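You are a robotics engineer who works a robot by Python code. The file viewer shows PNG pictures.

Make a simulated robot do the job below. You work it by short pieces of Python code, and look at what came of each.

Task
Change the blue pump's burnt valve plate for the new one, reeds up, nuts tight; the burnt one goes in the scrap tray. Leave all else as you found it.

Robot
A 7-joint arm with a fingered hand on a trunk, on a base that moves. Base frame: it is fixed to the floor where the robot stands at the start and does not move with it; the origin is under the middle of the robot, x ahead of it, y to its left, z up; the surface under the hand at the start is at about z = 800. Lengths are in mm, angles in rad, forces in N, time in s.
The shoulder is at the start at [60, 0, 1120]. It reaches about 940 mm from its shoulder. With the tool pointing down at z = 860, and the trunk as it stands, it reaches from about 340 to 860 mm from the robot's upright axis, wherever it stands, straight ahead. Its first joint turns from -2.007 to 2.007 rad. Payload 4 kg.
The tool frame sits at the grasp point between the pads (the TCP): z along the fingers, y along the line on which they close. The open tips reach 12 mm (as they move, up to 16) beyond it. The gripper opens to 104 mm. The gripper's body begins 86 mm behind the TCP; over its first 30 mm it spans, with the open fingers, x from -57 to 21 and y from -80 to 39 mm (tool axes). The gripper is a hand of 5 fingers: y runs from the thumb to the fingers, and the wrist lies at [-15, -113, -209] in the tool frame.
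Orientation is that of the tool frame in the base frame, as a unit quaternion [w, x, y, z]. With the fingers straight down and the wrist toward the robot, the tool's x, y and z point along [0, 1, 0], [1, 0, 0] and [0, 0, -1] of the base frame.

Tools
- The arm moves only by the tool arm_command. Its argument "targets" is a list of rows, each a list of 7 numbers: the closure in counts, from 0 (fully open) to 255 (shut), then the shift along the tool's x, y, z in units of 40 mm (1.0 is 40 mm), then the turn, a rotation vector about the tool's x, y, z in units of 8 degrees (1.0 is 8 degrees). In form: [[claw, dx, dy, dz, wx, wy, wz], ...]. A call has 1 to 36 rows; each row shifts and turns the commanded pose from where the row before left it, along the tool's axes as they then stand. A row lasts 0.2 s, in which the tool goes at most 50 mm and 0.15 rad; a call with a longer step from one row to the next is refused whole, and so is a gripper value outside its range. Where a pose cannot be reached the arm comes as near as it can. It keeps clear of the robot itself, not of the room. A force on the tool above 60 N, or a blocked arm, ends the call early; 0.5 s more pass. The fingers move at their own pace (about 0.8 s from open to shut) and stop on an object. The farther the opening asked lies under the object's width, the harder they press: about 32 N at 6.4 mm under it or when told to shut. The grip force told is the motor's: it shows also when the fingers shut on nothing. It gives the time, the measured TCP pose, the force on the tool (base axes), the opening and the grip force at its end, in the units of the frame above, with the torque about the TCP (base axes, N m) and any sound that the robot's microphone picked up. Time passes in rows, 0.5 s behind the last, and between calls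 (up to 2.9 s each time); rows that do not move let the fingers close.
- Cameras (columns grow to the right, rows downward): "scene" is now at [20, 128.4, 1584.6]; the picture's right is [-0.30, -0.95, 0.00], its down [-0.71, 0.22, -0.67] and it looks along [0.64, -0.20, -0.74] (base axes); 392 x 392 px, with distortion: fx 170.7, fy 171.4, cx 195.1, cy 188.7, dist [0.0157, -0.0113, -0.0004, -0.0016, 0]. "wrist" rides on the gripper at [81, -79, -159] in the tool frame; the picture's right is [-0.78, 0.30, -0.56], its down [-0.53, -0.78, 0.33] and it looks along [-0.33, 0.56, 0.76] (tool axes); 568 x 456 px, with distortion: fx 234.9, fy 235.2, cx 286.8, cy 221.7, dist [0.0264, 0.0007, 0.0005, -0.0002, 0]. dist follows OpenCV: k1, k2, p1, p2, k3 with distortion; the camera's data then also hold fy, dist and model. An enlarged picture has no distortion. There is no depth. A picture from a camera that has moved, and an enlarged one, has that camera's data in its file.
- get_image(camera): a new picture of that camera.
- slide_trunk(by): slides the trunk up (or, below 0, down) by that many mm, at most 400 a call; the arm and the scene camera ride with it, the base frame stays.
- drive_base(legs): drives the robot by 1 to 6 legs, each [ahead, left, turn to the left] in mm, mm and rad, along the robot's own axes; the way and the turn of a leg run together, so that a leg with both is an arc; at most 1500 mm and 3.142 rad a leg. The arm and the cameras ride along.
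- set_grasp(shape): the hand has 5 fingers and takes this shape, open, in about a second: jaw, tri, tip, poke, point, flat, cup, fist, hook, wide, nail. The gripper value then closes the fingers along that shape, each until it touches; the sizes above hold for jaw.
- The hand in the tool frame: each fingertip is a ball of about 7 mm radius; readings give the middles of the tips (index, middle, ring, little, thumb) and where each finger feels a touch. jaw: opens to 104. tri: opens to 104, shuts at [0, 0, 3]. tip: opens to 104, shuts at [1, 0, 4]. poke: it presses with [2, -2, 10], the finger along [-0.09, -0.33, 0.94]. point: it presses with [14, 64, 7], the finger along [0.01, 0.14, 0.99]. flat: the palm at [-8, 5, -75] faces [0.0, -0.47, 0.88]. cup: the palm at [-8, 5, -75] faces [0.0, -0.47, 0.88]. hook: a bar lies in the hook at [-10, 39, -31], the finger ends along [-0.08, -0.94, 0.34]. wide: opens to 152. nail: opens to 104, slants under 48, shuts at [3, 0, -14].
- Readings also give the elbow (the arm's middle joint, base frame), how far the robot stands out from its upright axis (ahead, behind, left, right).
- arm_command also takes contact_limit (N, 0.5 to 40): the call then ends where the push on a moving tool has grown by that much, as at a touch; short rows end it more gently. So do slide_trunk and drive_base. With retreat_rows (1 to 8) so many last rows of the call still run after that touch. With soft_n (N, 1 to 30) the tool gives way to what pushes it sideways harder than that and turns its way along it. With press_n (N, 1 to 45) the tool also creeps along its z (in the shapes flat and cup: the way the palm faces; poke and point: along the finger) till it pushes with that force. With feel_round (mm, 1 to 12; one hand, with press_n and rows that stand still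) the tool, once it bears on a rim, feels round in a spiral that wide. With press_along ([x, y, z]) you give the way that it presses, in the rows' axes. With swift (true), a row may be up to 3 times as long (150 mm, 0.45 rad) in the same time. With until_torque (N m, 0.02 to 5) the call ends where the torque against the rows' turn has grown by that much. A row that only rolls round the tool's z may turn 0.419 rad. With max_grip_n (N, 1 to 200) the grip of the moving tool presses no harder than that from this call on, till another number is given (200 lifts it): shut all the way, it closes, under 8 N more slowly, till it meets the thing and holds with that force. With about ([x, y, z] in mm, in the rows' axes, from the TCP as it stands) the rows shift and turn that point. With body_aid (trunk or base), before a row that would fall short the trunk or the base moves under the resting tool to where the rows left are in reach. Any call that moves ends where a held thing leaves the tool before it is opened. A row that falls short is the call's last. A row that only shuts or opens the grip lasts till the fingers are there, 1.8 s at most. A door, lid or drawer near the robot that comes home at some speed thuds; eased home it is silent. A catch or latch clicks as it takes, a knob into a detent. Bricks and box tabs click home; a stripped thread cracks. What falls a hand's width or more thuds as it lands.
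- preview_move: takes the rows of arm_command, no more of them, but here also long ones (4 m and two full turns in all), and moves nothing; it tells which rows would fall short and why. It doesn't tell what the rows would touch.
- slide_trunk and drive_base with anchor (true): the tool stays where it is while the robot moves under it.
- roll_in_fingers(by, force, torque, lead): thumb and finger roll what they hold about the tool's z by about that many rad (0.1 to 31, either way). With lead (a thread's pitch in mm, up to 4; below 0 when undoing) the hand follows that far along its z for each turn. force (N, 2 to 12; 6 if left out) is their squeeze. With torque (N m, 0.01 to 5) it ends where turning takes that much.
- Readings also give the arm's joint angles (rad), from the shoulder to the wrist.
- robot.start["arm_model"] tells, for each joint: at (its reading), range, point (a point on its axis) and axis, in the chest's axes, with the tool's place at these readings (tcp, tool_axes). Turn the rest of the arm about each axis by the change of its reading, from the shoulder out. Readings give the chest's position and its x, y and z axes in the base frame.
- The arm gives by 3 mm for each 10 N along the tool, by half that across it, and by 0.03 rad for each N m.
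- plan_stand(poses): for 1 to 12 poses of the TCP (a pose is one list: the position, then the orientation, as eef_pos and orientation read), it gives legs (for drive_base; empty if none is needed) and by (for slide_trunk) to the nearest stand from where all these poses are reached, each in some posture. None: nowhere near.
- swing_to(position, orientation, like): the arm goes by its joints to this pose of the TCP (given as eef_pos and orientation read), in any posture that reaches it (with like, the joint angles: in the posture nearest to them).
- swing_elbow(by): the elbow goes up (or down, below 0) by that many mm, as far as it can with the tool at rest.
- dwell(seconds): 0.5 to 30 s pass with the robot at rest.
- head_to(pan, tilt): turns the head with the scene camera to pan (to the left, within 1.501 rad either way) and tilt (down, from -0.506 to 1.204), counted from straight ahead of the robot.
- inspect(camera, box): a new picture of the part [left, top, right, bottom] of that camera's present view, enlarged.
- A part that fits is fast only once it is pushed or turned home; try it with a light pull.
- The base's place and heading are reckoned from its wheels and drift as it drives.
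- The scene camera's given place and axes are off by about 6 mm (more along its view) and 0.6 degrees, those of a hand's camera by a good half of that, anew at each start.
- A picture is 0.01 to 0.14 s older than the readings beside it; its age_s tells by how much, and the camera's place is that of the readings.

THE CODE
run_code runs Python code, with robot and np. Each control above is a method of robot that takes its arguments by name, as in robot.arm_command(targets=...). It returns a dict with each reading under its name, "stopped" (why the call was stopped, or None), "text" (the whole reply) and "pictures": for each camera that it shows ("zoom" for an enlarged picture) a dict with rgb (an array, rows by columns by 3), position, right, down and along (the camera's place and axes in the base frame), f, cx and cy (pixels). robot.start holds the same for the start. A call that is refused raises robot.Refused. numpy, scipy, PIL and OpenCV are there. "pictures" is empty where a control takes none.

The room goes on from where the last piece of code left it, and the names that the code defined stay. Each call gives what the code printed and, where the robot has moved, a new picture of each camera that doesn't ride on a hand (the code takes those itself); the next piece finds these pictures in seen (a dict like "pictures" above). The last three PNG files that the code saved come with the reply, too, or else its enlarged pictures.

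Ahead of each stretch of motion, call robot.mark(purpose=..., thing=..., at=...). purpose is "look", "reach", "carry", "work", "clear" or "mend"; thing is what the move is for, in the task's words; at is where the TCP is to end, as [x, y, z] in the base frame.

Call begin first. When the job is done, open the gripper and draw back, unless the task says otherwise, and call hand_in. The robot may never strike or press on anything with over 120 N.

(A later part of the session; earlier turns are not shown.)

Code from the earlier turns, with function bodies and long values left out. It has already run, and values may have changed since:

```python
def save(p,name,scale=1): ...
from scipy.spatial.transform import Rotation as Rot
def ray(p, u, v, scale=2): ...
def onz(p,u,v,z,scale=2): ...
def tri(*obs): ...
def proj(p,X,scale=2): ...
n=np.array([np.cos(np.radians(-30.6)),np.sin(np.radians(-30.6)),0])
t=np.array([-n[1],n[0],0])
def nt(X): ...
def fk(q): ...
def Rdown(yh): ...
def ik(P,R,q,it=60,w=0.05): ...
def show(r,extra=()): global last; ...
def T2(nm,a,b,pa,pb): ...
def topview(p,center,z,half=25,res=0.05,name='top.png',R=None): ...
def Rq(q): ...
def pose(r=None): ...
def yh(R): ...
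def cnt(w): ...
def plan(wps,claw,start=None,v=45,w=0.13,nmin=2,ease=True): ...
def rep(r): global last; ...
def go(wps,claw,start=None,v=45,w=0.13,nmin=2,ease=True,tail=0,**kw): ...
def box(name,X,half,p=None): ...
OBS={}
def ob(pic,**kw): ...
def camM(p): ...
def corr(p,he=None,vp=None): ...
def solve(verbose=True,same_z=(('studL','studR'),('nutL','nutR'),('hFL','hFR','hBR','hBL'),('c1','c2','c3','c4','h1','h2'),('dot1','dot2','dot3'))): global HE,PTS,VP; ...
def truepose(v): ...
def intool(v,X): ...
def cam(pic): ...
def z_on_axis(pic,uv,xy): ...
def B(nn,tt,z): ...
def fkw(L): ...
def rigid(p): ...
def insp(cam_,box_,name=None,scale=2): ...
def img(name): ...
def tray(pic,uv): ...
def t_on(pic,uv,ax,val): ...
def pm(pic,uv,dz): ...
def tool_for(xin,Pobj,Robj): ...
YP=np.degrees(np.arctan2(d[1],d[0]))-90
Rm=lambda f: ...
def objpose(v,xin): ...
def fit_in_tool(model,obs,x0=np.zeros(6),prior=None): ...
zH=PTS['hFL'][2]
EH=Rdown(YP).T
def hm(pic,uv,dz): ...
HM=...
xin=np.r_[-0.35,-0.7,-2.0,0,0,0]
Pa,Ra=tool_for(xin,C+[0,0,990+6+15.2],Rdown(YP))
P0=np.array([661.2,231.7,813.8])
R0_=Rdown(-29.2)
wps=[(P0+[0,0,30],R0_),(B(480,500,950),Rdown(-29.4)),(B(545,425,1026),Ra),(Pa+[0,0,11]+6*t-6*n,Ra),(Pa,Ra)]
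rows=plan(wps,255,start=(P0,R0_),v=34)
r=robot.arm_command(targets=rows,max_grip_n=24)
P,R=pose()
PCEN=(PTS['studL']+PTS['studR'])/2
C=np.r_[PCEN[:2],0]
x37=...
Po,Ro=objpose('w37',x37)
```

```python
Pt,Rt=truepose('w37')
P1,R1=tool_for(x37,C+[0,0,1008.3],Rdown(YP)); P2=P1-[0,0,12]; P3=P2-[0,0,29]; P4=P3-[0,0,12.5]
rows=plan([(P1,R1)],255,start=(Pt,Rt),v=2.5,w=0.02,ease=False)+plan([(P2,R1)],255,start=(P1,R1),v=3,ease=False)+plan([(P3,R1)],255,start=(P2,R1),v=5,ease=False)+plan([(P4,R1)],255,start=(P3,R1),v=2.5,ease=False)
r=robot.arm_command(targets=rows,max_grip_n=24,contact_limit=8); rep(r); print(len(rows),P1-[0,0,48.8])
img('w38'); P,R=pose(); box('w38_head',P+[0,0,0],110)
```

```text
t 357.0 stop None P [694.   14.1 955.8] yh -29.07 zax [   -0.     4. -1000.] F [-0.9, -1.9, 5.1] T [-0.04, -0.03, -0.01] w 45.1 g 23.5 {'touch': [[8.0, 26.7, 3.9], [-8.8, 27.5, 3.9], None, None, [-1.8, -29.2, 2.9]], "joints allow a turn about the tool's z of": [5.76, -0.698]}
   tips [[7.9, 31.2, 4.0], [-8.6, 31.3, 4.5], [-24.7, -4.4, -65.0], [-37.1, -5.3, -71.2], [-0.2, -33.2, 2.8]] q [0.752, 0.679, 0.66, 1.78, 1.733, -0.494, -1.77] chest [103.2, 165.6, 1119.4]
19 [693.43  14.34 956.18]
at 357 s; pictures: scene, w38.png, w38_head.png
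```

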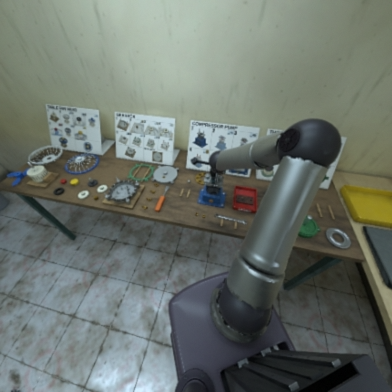

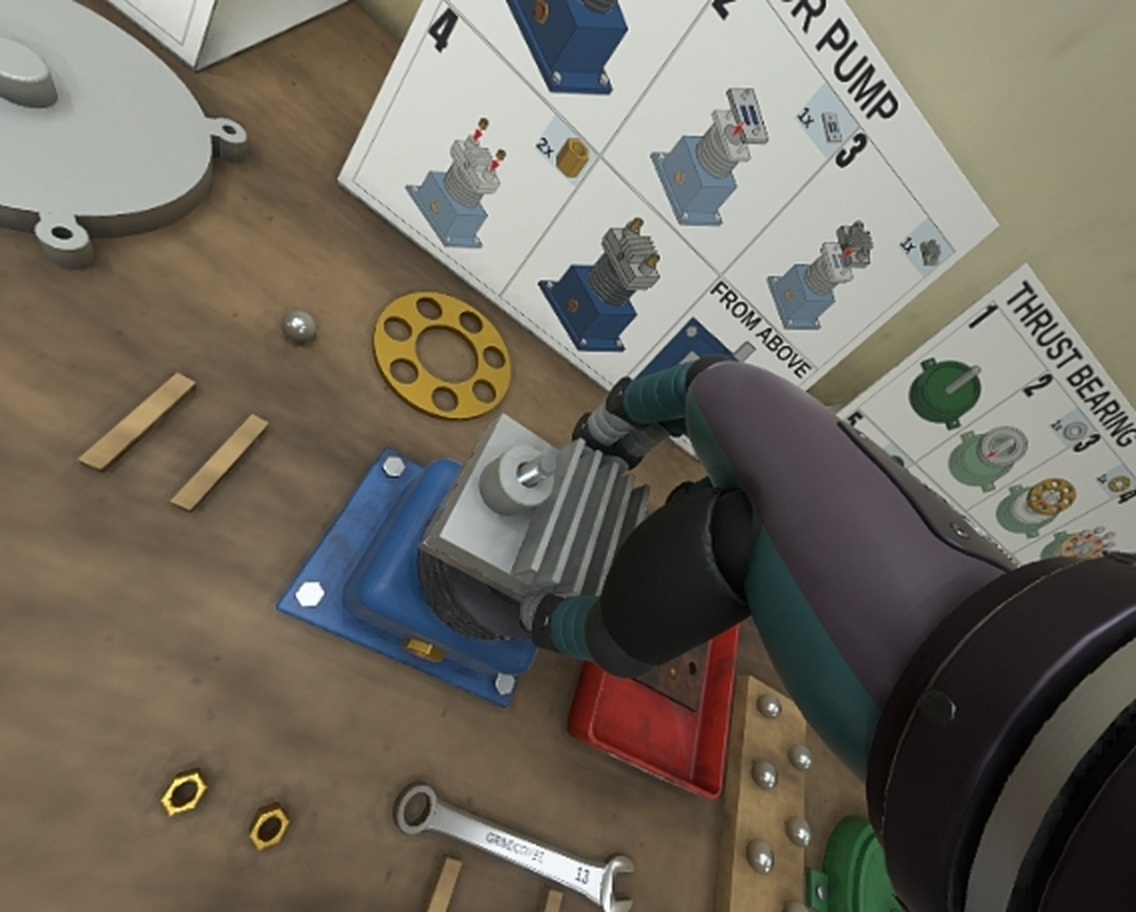

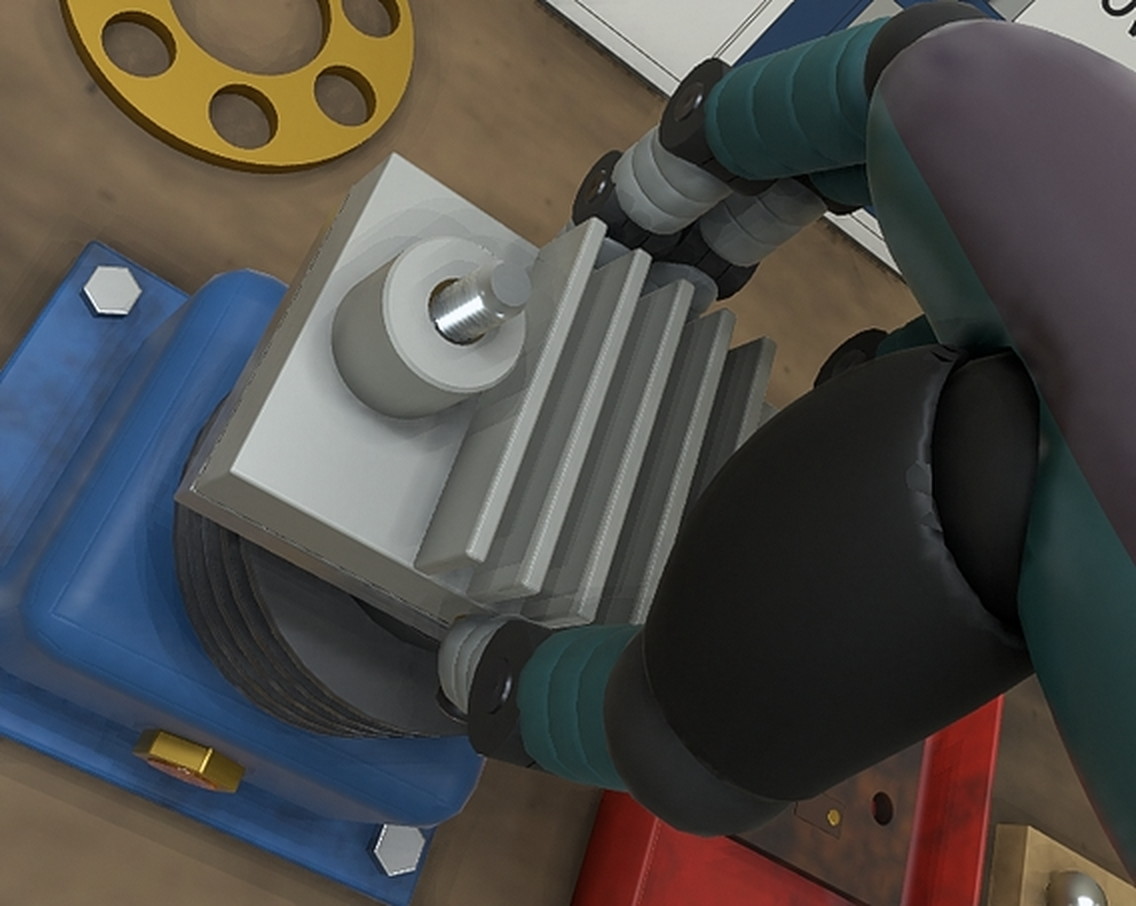

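```python
P=P4.copy()
robot.mark(purpose='clear',thing='pump head',at=list(P+[0,0,58]))
r=robot.arm_command(targets=[[255,0,0,-3.5/40,0,0,0],[cnt(72),0,0,0,0,0,0],[cnt(72),0,0,0,0,0,0]],max_grip_n=24); rep(r)
P0=np.array([693.6,14.2,956.0]); 
def hexyaw(pic,corners,z):
    Q=np.array([onz(cam(pic),u,v,z) for u,v in corners]); c=Q.mean(0); a=np.arctan2(Q[:,1]-c[1],Q[:,0]-c[0]); return c,np.degrees(np.angle(np.exp(6j*a).sum()))/6,np.linalg.norm(Q-c,axis=1)
print(hexyaw('w17_nuts',[(414,591),(381,543),(416,480),(483,454),(515,501),(480,566)],813.7),hexyaw('w17_nuts',[(116,469),(83,419),(125,351),(200,331),(233,380),(192,447)],813.7),PTS['nR'],PTS['nL'])
PC=np.array([0.8,-0.4,0]); Pn=np.r_[PTS['nR'][:2],0]-Rdown(0)@PC
robot.mark(purpose='reach',thing='right nut',at=list(Pn+[0,0,813]))
wps=[(P0+[0,0,52],R1),(B(490,378,1000),Rdown(-15)),(Pn+[0,0,850],Rdown(0))]
rows=plan(wps,cnt(72),start=(P0,R1),v=38); print(len(rows),robot.preview_move(targets=rows)['text'])
r=robot.arm_command(targets=rows); rep(r)
r=robot.set_grasp(shape='tip'); rep(r)
img('w39'); box('w39_nuts',(PTS['nR']+PTS['nL'])/2,50); insp('wrist',[400,70,568,270],'w39_pump')
```

```text
t 358.8 stop None P [693.9  15.6 954.3] yh -29.07 zax [   -7.     8. -1000.] F [0.7, 0.3, 0.6] T [-0.06, 0.02, 0.0] w 70.9 g 0.1 {'mean force': [-0.19, 0.13, 0.15], 'touch': [None, None, [-32.1, 0.4, -34.6], None, None], "joints allow a turn about the tool's z of": [5.76, -0.698]}
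   tips [[7.7, 43.1, 3.9], [-9.7, 42.2, 3.8], [-25.3, -6.0, -57.3], [-36.2, -7.5, -62.1], [-0.3, -44.5, 3.3]] q [0.754, 0.679, 0.665, 1.782, 1.74, -0.496, -1.777] chest [103.7, 165.8, 1119.3]
(array([586.94, 100.8 , 813.7 ]), np.float64(-27.417186109777077), array([7.5 , 7.44, 7.16, 7.63, 7.52, 7.24])) (array([609.75, 133.25, 813.7 ]), np.float64(-28.390433851629933), array([7.53, 7.44, 7.49, 7.55, 7.53, 7.45])) [586.75 100.78 813.08] [609.85 133.31 813.32]
13 every row is in reach
fingertips at the last pose, as now bent (base frame): [[630.0, 110.0, 845.0], [630.0, 93.0, 845.0], [581.0, 77.0, 906.0], [579.0, 66.0, 911.0], [543.0, 102.0, 846.0]]
t 361.9 stop None P [586.2  99.7 851. ] yh -0.16 zax [    1.    -1. -1000.] F [0.6, 0.2, -0.3] T [0.0, -0.02, 0.02] w 70.7 g 0.1 {"joints allow a turn about the tool's z of": [6.109, -3.665]}
   tips [[7.7, 43.1, 3.9], [-9.7, 42.2, 3.8], [-24.5, -7.7, -55.2], [-36.2, -7.5, -62.1], [-0.3, -44.5, 3.3]] q [0.998, 0.916, 0.852, 2.18, 0.696, -0.471, -1.325] chest [104.1, 167.0, 1118.9]
t 362.8 stop None P [585.8  99.7 850.8] yh -0.16 zax [    3.    -0. -1000.] F [-0.1, 0.3, 0.1] T [0.02, -0.03, 0.01] w 98.1 g 0.1 {}
   tips [[-0.4, 57.4, 1.8], [-9.6, -4.3, -43.4], [-24.5, -7.7, -55.2], [-36.2, -7.5, -62.1], [-0.4, -60.0, 0.9]] q [0.998, 0.916, 0.852, 2.18, 0.698, -0.469, -1.325] chest [104.0, 167.0, 1118.9]
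at 363 s; pictures: scene, w39.png, w39_nuts.png, w39_pump.png
```

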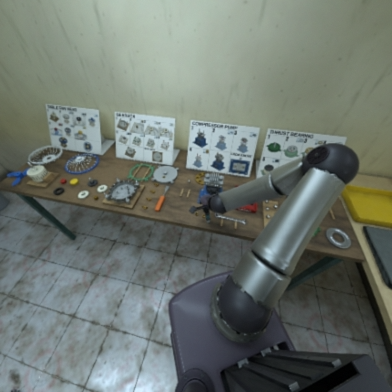

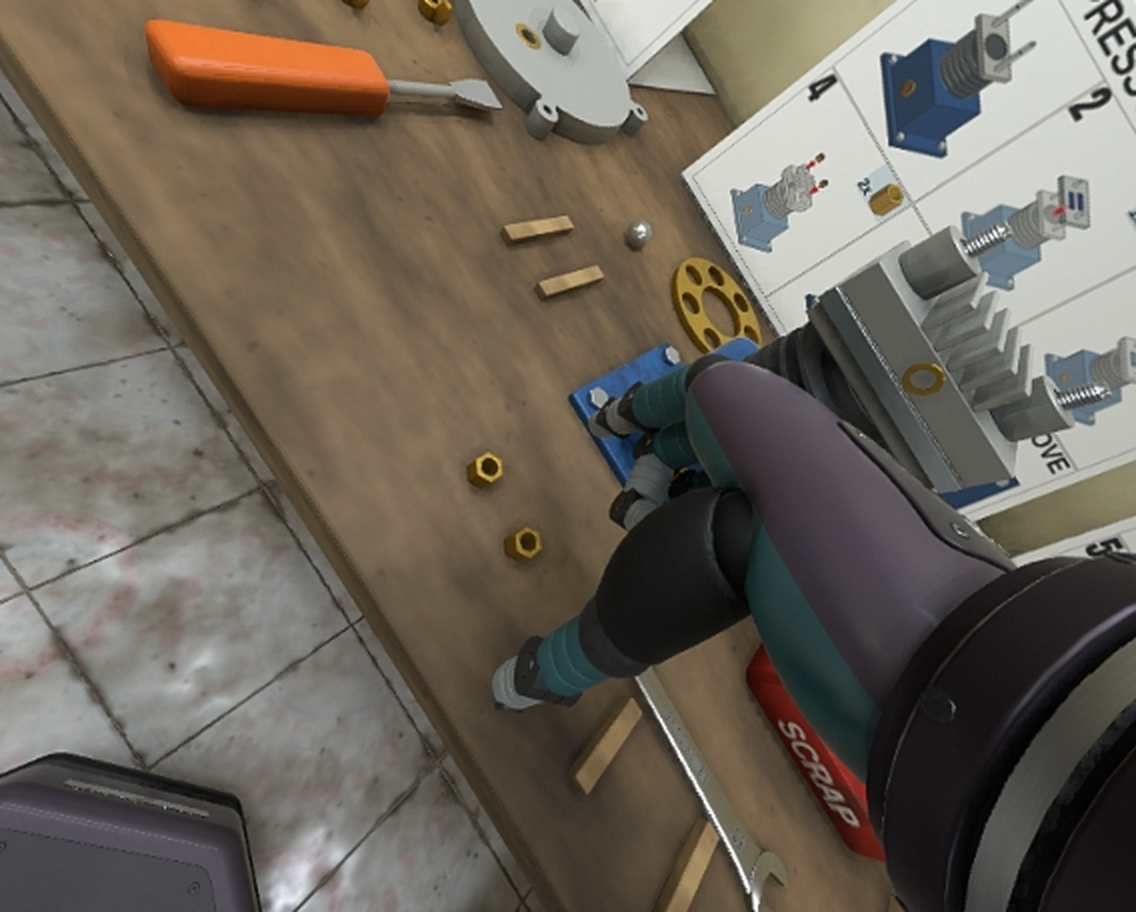

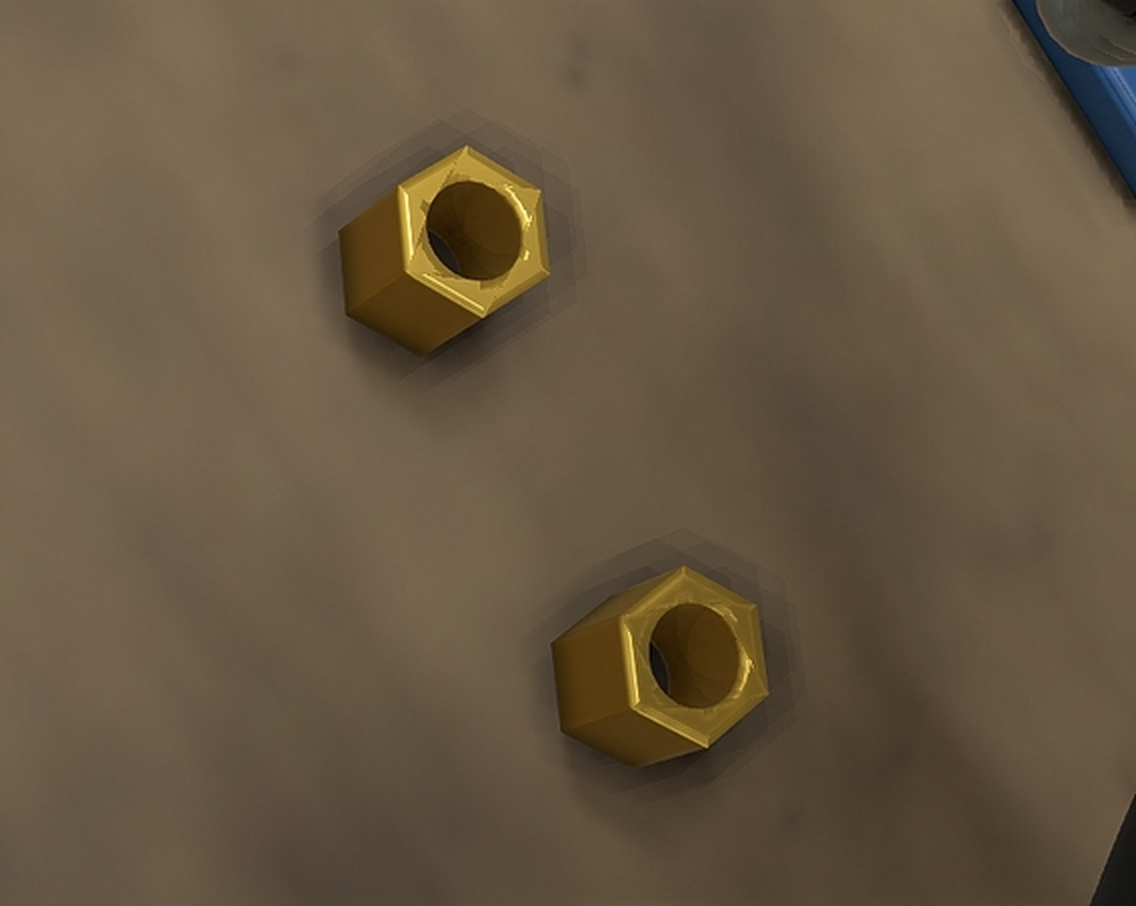

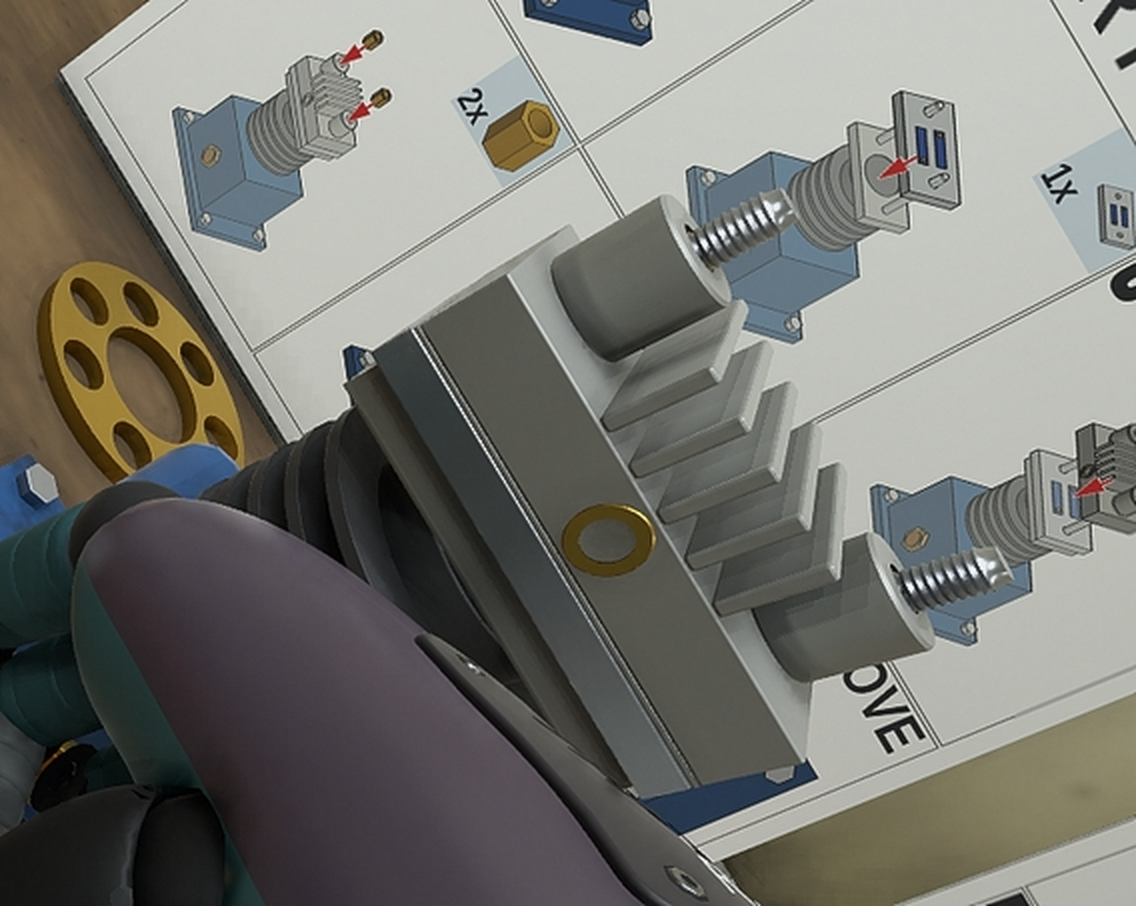

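```python
ob('w39_nuts',nL=(475,231),nR=(695,655)); ob('w39',boltFL=(599,398),boltBL=(672,356),s1a=(573,779),s2b=(712,821)); del OBS['s1a']['w39'],OBS['s2b']['w39']
ob('w39_pump',hFL=(510,275),hFR=(802,760),hFLb=(413,327))
# the head may lie a little differently now: keep it out of the landmark set
for k in ('hFL','hFR','hFLb'): OBS[k+'2']={'w39_pump':OBS[k].pop('w39_pump')}
solve(False); Pt,Rt=truepose('w39'); print(Pt,PTS['nR'],PTS['nL'])
print([onz(cam('w39_nuts'),*uv,813.5) for uv in ((475,231),(695,655))])
Pn=np.r_[PTS['nR'][:2],0]-Rdown(2)@PC
go([(Pn+[0,0,828],Rdown(2)),(Pn+[0,0,813.4],Rdown(2))],(cnt(70),cnt(24),0,0.55),start=(Pt,Rt),v=10,max_grip_n=8)
img('w40'); P,R=pose(); box('w40_nut',P+R@[0,0,4],40)
```

```text
cost 87.7982772623695 HE [ 0.38 -1.24 -1.68] [-7.31 -1.03 -0.63] sd [0.36 0.42 0.68] [1.44 1.08 1.58]
[(('hFLb', 'w0_pump'), [-0.2, -2.1]), (('hFRb', 'w1_pump'), [2.1, -1.5]), (('hFR', 'w8_pump'), [2.9, -2.2]), (('hFLb', 'w11_pump'), [2.3, -0.6]), (('c2', 'w5_all'), [0.3, 2.6])]
[585.15 101.48 850.47] [586.9  100.76 813.57] [609.89 133.27 813.48]
[array([609.89, 133.28, 813.5 ]), array([586.95, 100.7 , 813.5 ])]
6 rows
t 364.6 stop None P [588.4 100.1 812.4] yh 1.95 zax [   -3.     3. -1000.] F [0.0, 0.5, 0.1] T [0.01, -0.02, 0.0] w 22.3 g 0.0 {'touch': [[2.5, 19.1, 12.3], None, None, None, None], "joints allow a turn about the tool's z of": [6.109, -3.665]}
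   tips [[0.5, 17.9, 3.7], [-8.9, -3.8, -47.1], [-24.2, -7.3, -55.3], [-36.0, -9.2, -61.4], [-0.3, -19.1, 2.7]] q [1.002, 1.065, 0.824, 2.131, 0.583, -0.508, -1.349] chest [102.3, 166.8, 1119.0]
at 365 s; pictures: scene, w40.png, w40_nut.png
```

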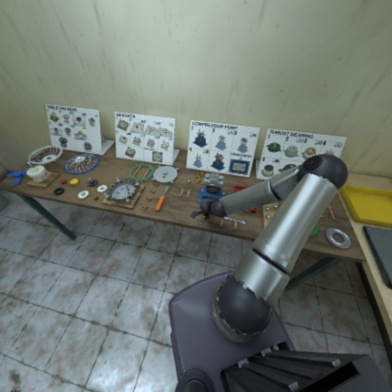

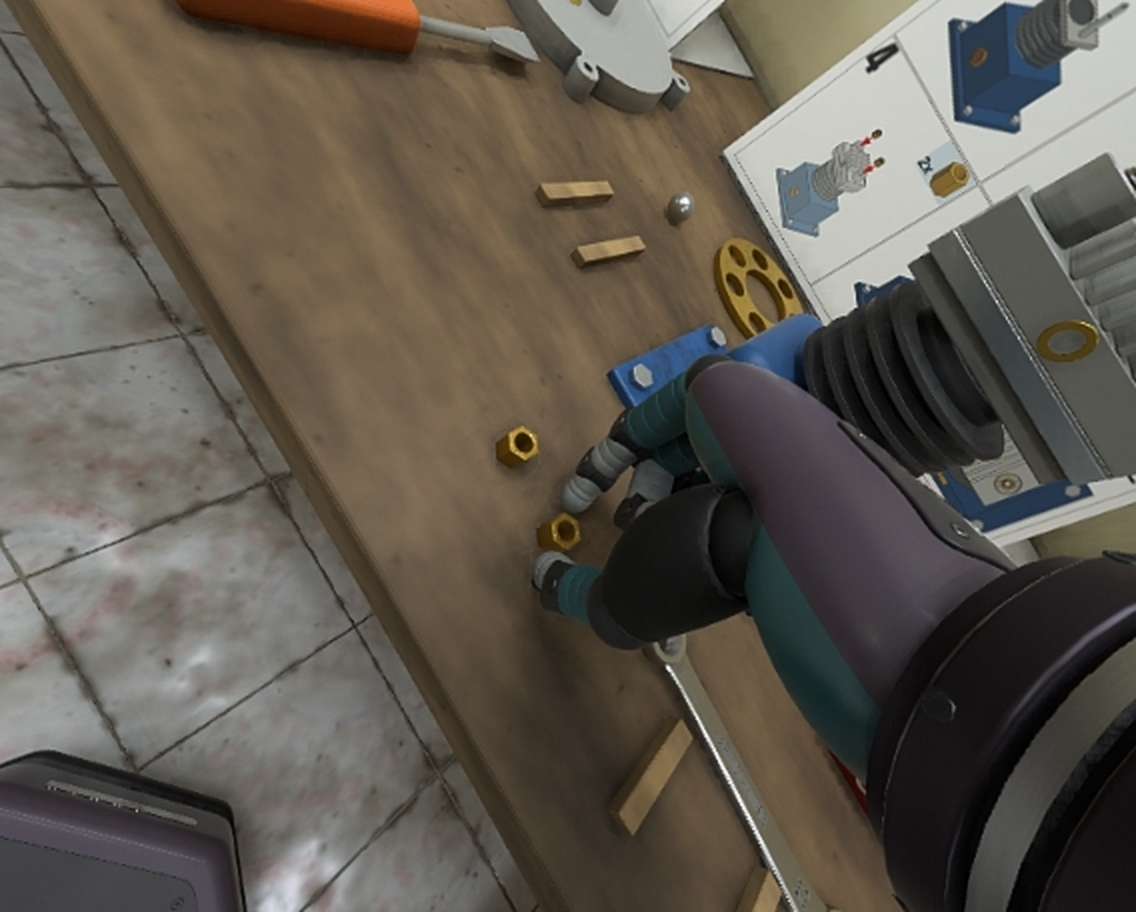

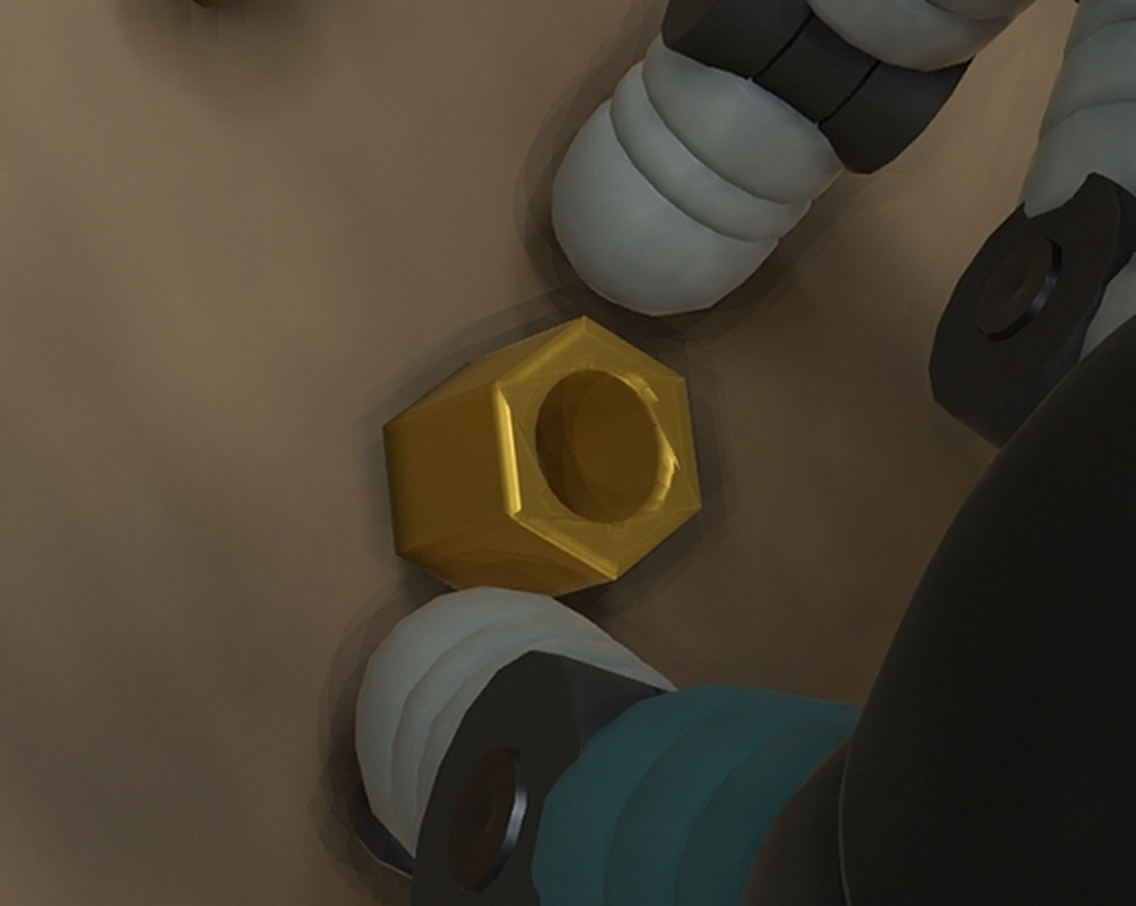

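```python
X=t_on('w40_nut',(603,446),2,-1.1); print(X)
dx,dy=X[0]-0.8,X[1]+0.4
r=robot.arm_command(targets=[[cnt(19),dx/40,dy/40,-0.5/40,0,0,0]]+[[255,0,0,0,0,0,0]]*2,max_grip_n=8); rep(r)
img('w41'); P,R=pose(); box('w41_nut',P+R@[0,0,4],40)
```

```text
[ 1.22 -1.61 -1.1 ]
t 366.0 stop None P [587.8 100.4 812.5] yh 1.94 zax [   -1.     1. -1000.] F [-0.5, 0.4, 0.3] T [-0.02, 0.01, -0.03] w 17.7 g 7.8 {'mean force': [0.05, -0.06, 0.28], 'touch': [[0.4, 7.1, 2.3], None, None, None, [0.5, -5.6, 2.0]], "joints allow a turn about the tool's z of": [6.109, -3.665]}
   tips [[0.1, 12.2, 2.8], [-7.6, -3.0, -56.7], [-25.4, -6.3, -63.7], [-37.4, -5.9, -70.0], [-0.5, -11.5, 1.9]] q [1.002, 1.065, 0.826, 2.136, 0.583, -0.511, -1.347] chest [102.3, 166.8, 1119.0]
at 366 s; pictures: scene, w41.png, w41_nut.png
```

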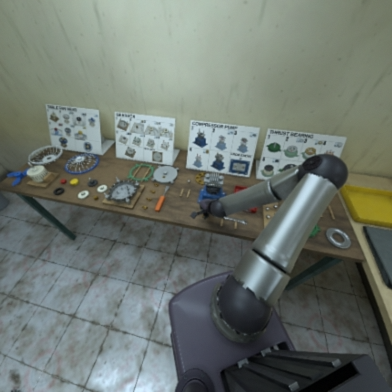

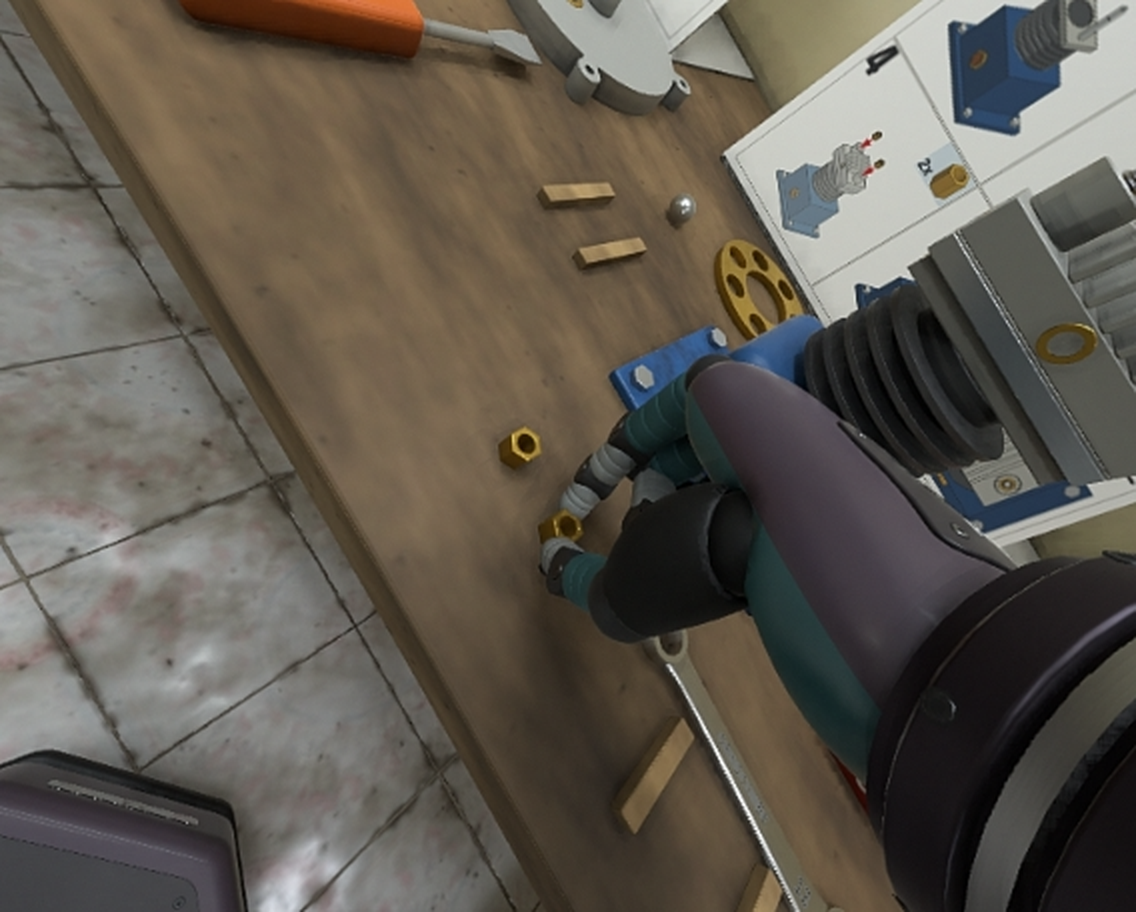

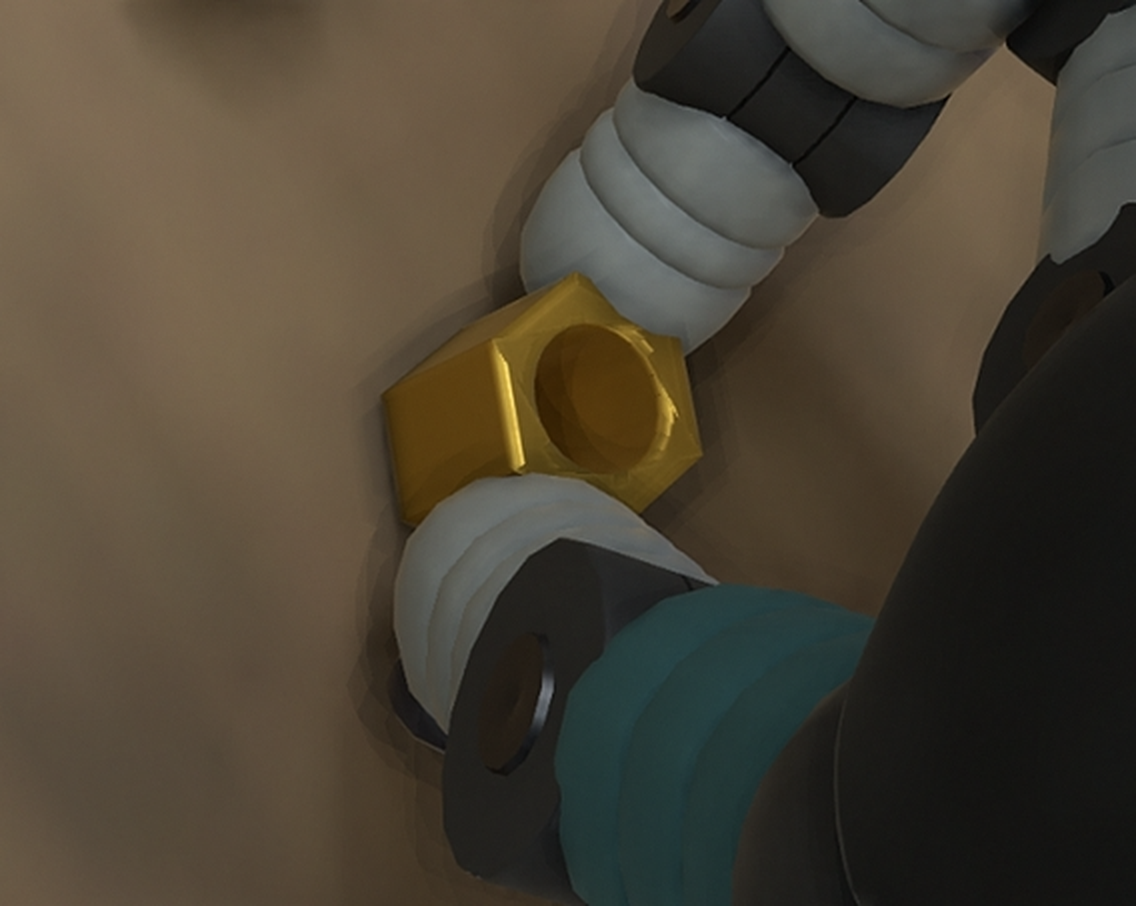

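```python
h=np.sqrt(3)/2
def NM(Rc=7.45,L=14.0): return dict(t0=(Rc,0,0.4),t1=(Rc/2,Rc*h,0.4),t2=(-Rc/2,Rc*h,0.4),t3=(-Rc,0,0.4),t4=(-Rc/2,-Rc*h,0.4),t5=(Rc/2,-Rc*h,0.4),b0=(Rc,0,L),b5=(Rc/2,-Rc*h,L),b1=(Rc/2,Rc*h,L),c=(0,0,0))
o40=[('w40_nut',k,uv) for k,uv in dict(t0=(495,383),t1=(585,316),t2=(685,378),t3=(701,508),t4=(616,580),t5=(511,517),b0=(383,426),b5=(396,554),b1=(469,363),c=(603,446)).items()]
for L in (13.5,14,14.5): fit_in_tool(NM(7.45,L),o40,prior=((0,0,0),(1,-1.6,-1.1),(3,3,0.3)))
o41=[('w41_nut',k,uv) for k,uv in dict(t0=(493,339),t1=(577,272),t2=(682,338),t3=(703,456),t5=(517,476),b0=(382,395),b5=(402,521),c=(602,397)).items()]
x41=fit_in_tool(NM(),o41,prior=((0,0,0),(1,0,-1.0),(3,3,0.3)))
YS=60; bot=x41[:3]+Rot.from_rotvec(x41[3:]).as_matrix()@[0,0,14]; print(bot)
Pa=PTS['studR']+[0,0,5.5]-Rdown(YS)@bot
P0=np.array([587.0,100.2,813.0])
robot.mark(purpose='carry',thing='right nut',at=list(Pa-[0,0,15]))
wps=[(P0+[0,0,25],Rdown(2)),(P0+[2,-8,125],Rdown(15)),(B(505,360,1012),Rdown(42)),(Pa+[-5,4,12],Rdown(YS-1)),(Pa,Rdown(YS))]
rows=plan(wps,255,start=(P0,Rdown(2)),v=34); print(len(rows),robot.preview_move(targets=rows)['text'])
r=robot.arm_command(targets=rows,max_grip_n=8); rep(r)
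img('w42'); P,R=pose(); box('w42_nut',P+R@[0,0,12],40); box('w42_pump',C+[0,0,960],120)
```

```text
in tool [ 1.4  -1.73 -1.46] deg [-0.55 -0.42  0.23] sd [0.13 0.12 0.25] [0.22 0.23 0.21] res [ 1.   0.7 -0.6  1.2 -0.6  1.1 -0.2 -0.6 -0.4 -1.3 -0.1 -0.   0.1  0.6 -0.2 -0.5  0.5 -0.4  0.4 -0.8  0.1 -0.  -1.2]
in tool [ 1.25 -1.59 -1.19] deg [-1.36 -1.17  0.21] sd [0.13 0.12 0.25] [0.21 0.22 0.21] res [ 0.6  1.1 -0.1  1.2  0.6  0.7  0.7 -1.  -0.5 -1.5 -0.9  0.2 -0.5  1.  -1.1 -0.5  0.6 -0.2  0.6 -0.8  0.1  0.  -0.3]
in tool [ 1.12 -1.46 -0.94] deg [-2.13 -1.9   0.19] sd [0.13 0.12 0.25] [0.2  0.22 0.21] res [ 0.2  1.5  0.4  1.2  1.8  0.3  1.5 -1.5 -0.6 -1.6 -1.6  0.4 -1.   1.3 -1.9 -0.7  0.6 -0.1  0.7 -0.8  0.   0.   0.5]
in tool [ 0.99  0.67 -0.99] deg [ 0.96 -2.55 -1.2 ] sd [0.13 0.13 0.26] [0.28 0.28 0.26] res [ 0.9  2.7  1.8  2.  -0.6 -5.3  0.3  1.3 -2.4 -3.4  0.3  1.4 -1.5 -0.4  1.4  1.7 -0.   0.2  0. ]
[ 0.36  0.44 12.99]
13 every row is in reach
fingertips at the last pose, as now bent (base frame): [[682.0, -4.0, 1005.0], [682.0, -21.0, 1065.0], [695.0, -32.0, 1072.0], [706.0, -38.0, 1078.0], [671.0, -25.0, 1006.0]]
t 369.2 stop None P [ 673.7  -16.7 1008. ] yh 59.98 zax [    4.     1. -1000.] F [0.2, 0.4, 0.7] T [0.0, -0.03, 0.0] w 17.0 g 7.3 {'touch': [[0.7, 6.5, 3.0], None, None, None, [0.7, -5.8, 1.8]], "joints allow a turn about the tool's z of": [4.014, -1.396]}
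   tips [[0.1, 12.2, 2.8], [-7.4, -3.8, -57.5], [-25.2, -3.6, -65.3], [-37.4, -5.9, -70.0], [-0.5, -11.5, 1.9]] q [0.848, 0.796, 0.496, 1.299, 0.339, 1.11, -1.695] chest [102.6, 166.6, 1119.4]
at 369 s; pictures: scene, w42.png, w42_nut.png, w42_pump.png
```

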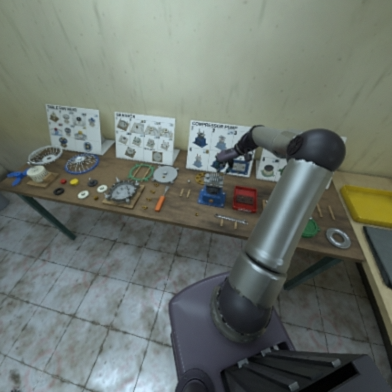

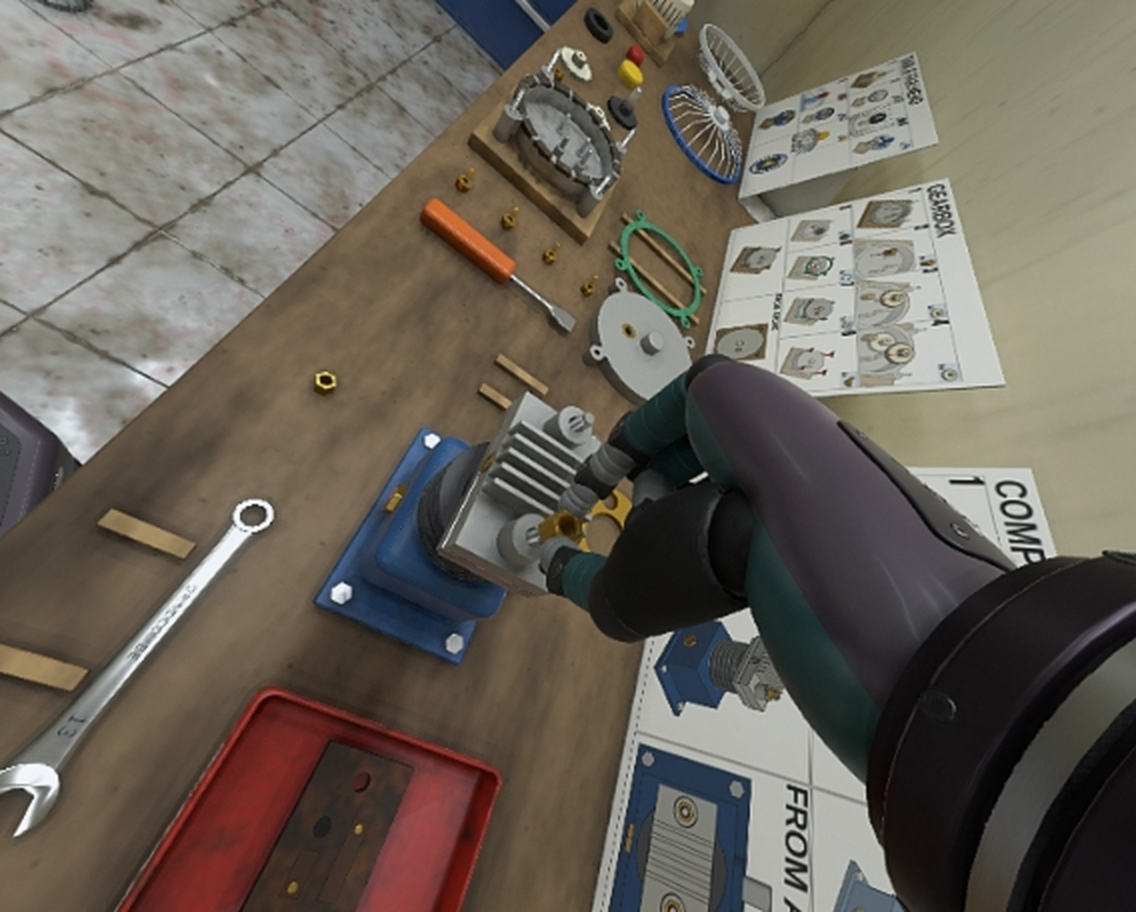

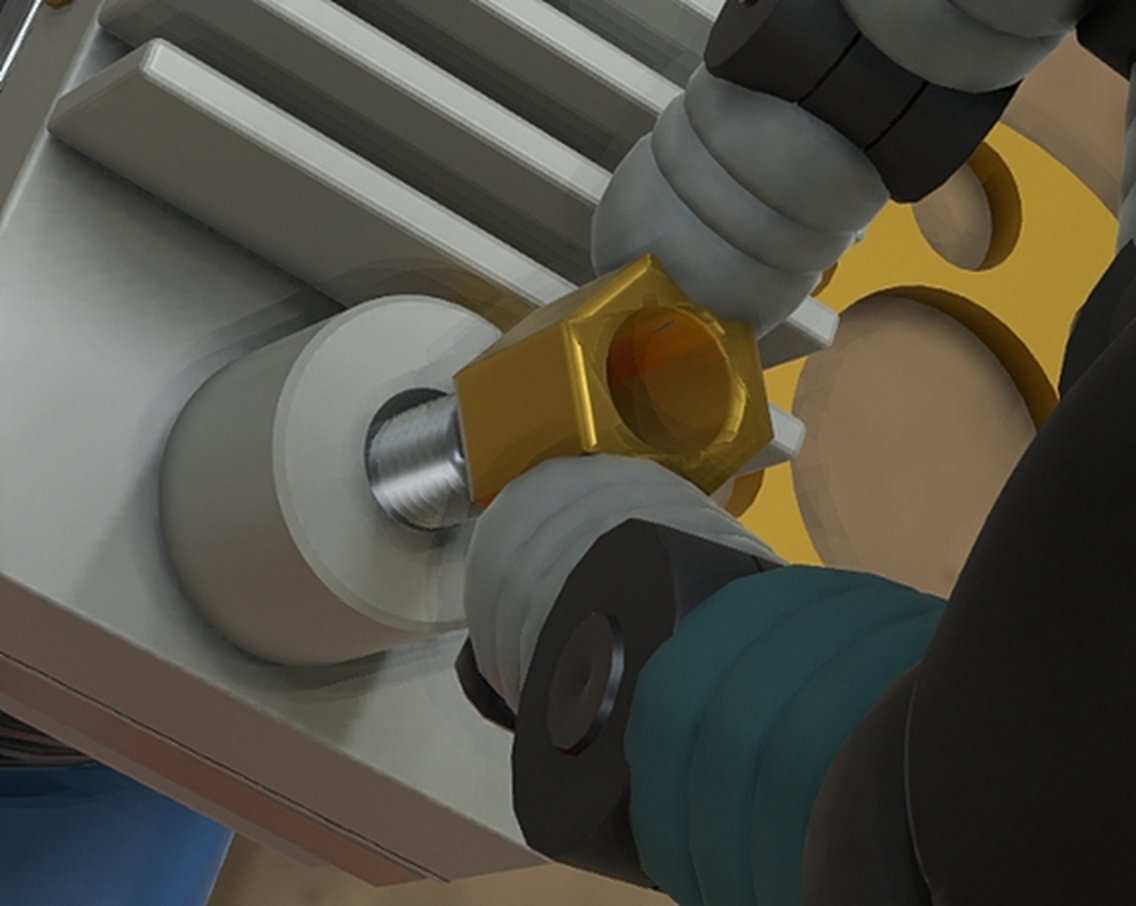

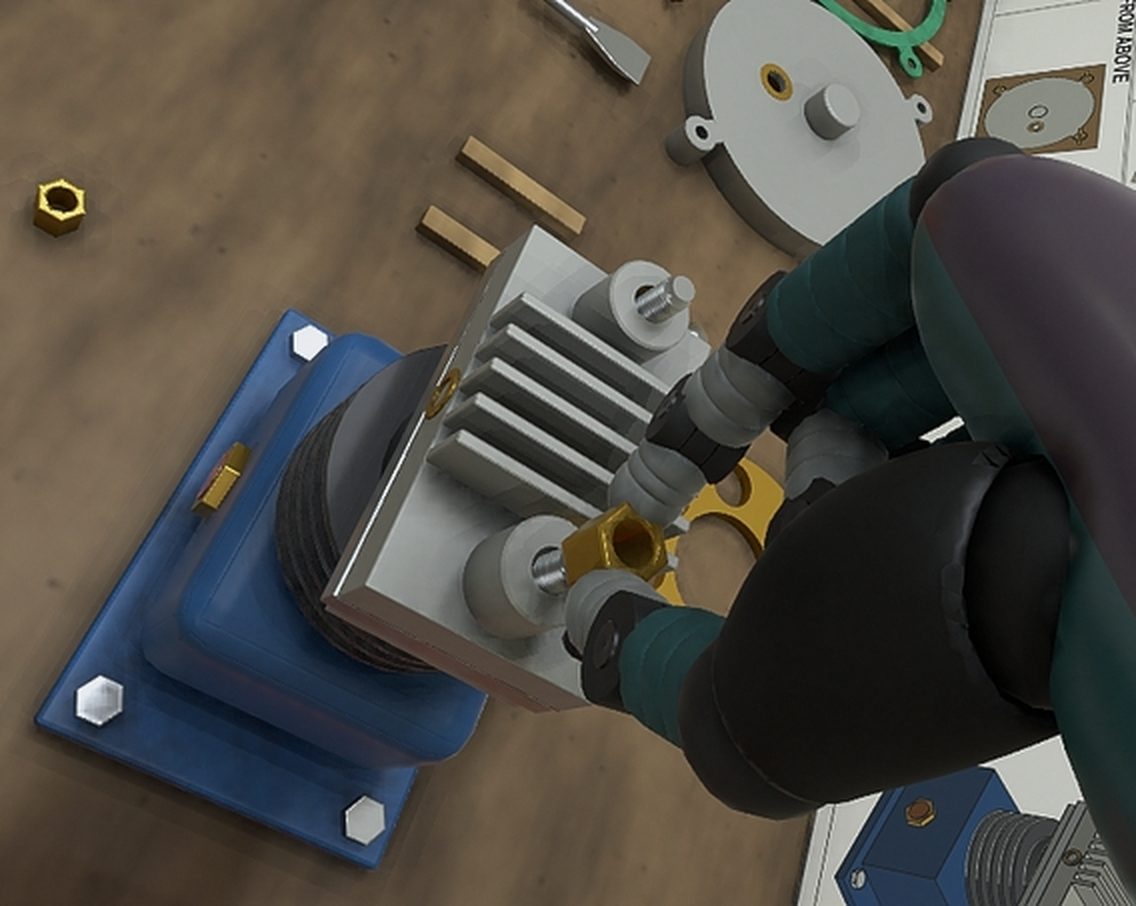

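```python
ob('w42_pump',studL=(683,288),boltFL=(309,342),boltFR=(99,700),nL=(62,198),boltBR=(365,819)); ob('w5_all',boltBR=(522,712)); ob('w42',ring=(255,516),s1a=(110,509),s1b=(196,545))
solve(False); print(PTS['studR'],PTS['studL'],truepose('w42')[0])
def nutfit(pic,d,zt=-1.2): return fit_in_tool(NM(7.45,13.3),[(pic,k,uv) for k,uv in d.items()],prior=((0,0,0),(1,0,zt),(3,3,0.3)))
x42=nutfit('w42_nut',dict(t0=(564,321),t1=(650,254),t2=(753,321),t3=(774,438),t5=(588,455),b0=(454,377),b5=(474,502),c=(675,380)))
Rn=Rot.from_rotvec(x42[3:]).as_matrix(); bot=x42[:3]+Rn@[0,0,13.3]; print('bottom',bot,'stud',intool('w42',PTS['studR']))
print(proj(cam('w42_nut'),np.r_[PTS['studR'][:2],977]),proj(cam('w42_nut'),PTS['studR']))
```

```text
cost 90.51260104144062 HE [ 0.37 -1.22 -1.61] [-7.45 -0.89 -0.51] sd [0.35 0.4  0.66] [1.41 1.06 1.56]
[(('hFLb', 'w0_pump'), [-0.2, -2.1]), (('hFRb', 'w1_pump'), [2.1, -1.5]), (('hFR', 'w8_pump'), [2.9, -2.1]), (('hFLb', 'w11_pump'), [2.3, -0.6]), (('c2', 'w5_all'), [0.2, 2.6]), (('s2a', 'w0_span'), [-0.3, -2.0])]
[675.74 -14.92 989.81] [709.57  44.1  989.85] [ 674.46  -16.75 1008.73]
in tool [ 1.18  0.67 -1.39] deg [ 2.28 -1.69 -0.71] sd [0.13 0.13 0.26] [0.29 0.29 0.26] res [ 2.   1.2  0.2  2.  -1.3 -4.9 -0.3  2.6 -1.2 -2.1  1.2  0.4 -0.6  0.1 -0.   0.6  0.1  0.2 -0.6]
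bottom [ 0.79  0.15 11.89] stud [-0.13  2.18 18.93]
[[418.56 468.18]] [[519.95 432.46]]
at 369 s; pictures: none, as the robot has not moved
```

```python
rows=[[255,-0.45/40,1.0/40,1.5/40,0,0,0]]*2+[[255,0,0,2.0/40,0,0,0]]*9
r=robot.arm_command(targets=rows,max_grip_n=8,contact_limit=3); rep(r)
img('w43'); P,R=pose(); box('w43_nut',P+R@[0,0,8],40)
```

```text
t 371.1 stop stopped in row 7: the force on the tool changed by as much as was asked; the commanded pose now lies on the row's line, as far along as the tool got P [ 678.2  -14.9 1000.3] yh 60.09 zax [   -2.     1. -1000.] F [-0.3, -0.1, -0.2] T [-0.02, 0.01, -0.03] w 17.0 g 7.7 {'touch': [[0.9, 7.0, 2.1], None, None, None, [0.7, -6.3, 2.5]], "joints allow a turn about the tool's z of": [4.014, -1.396], 'stopped in row 7': "the force on the tool changed by as much as was asked; the commanded pose now lies on the row's line, as far along as the tool got"}
   tips [[0.1, 12.2, 2.8], [-7.4, -3.8, -57.5], [-25.2, -3.6, -65.3], [-37.4, -5.9, -70.0], [-0.5, -11.5, 1.9]] q [0.838, 0.813, 0.492, 1.295, 0.335, 1.096, -1.695] chest [102.6, 166.7, 1119.3]
at 371 s; pictures: scene, w43.png, w43_nut.png
```

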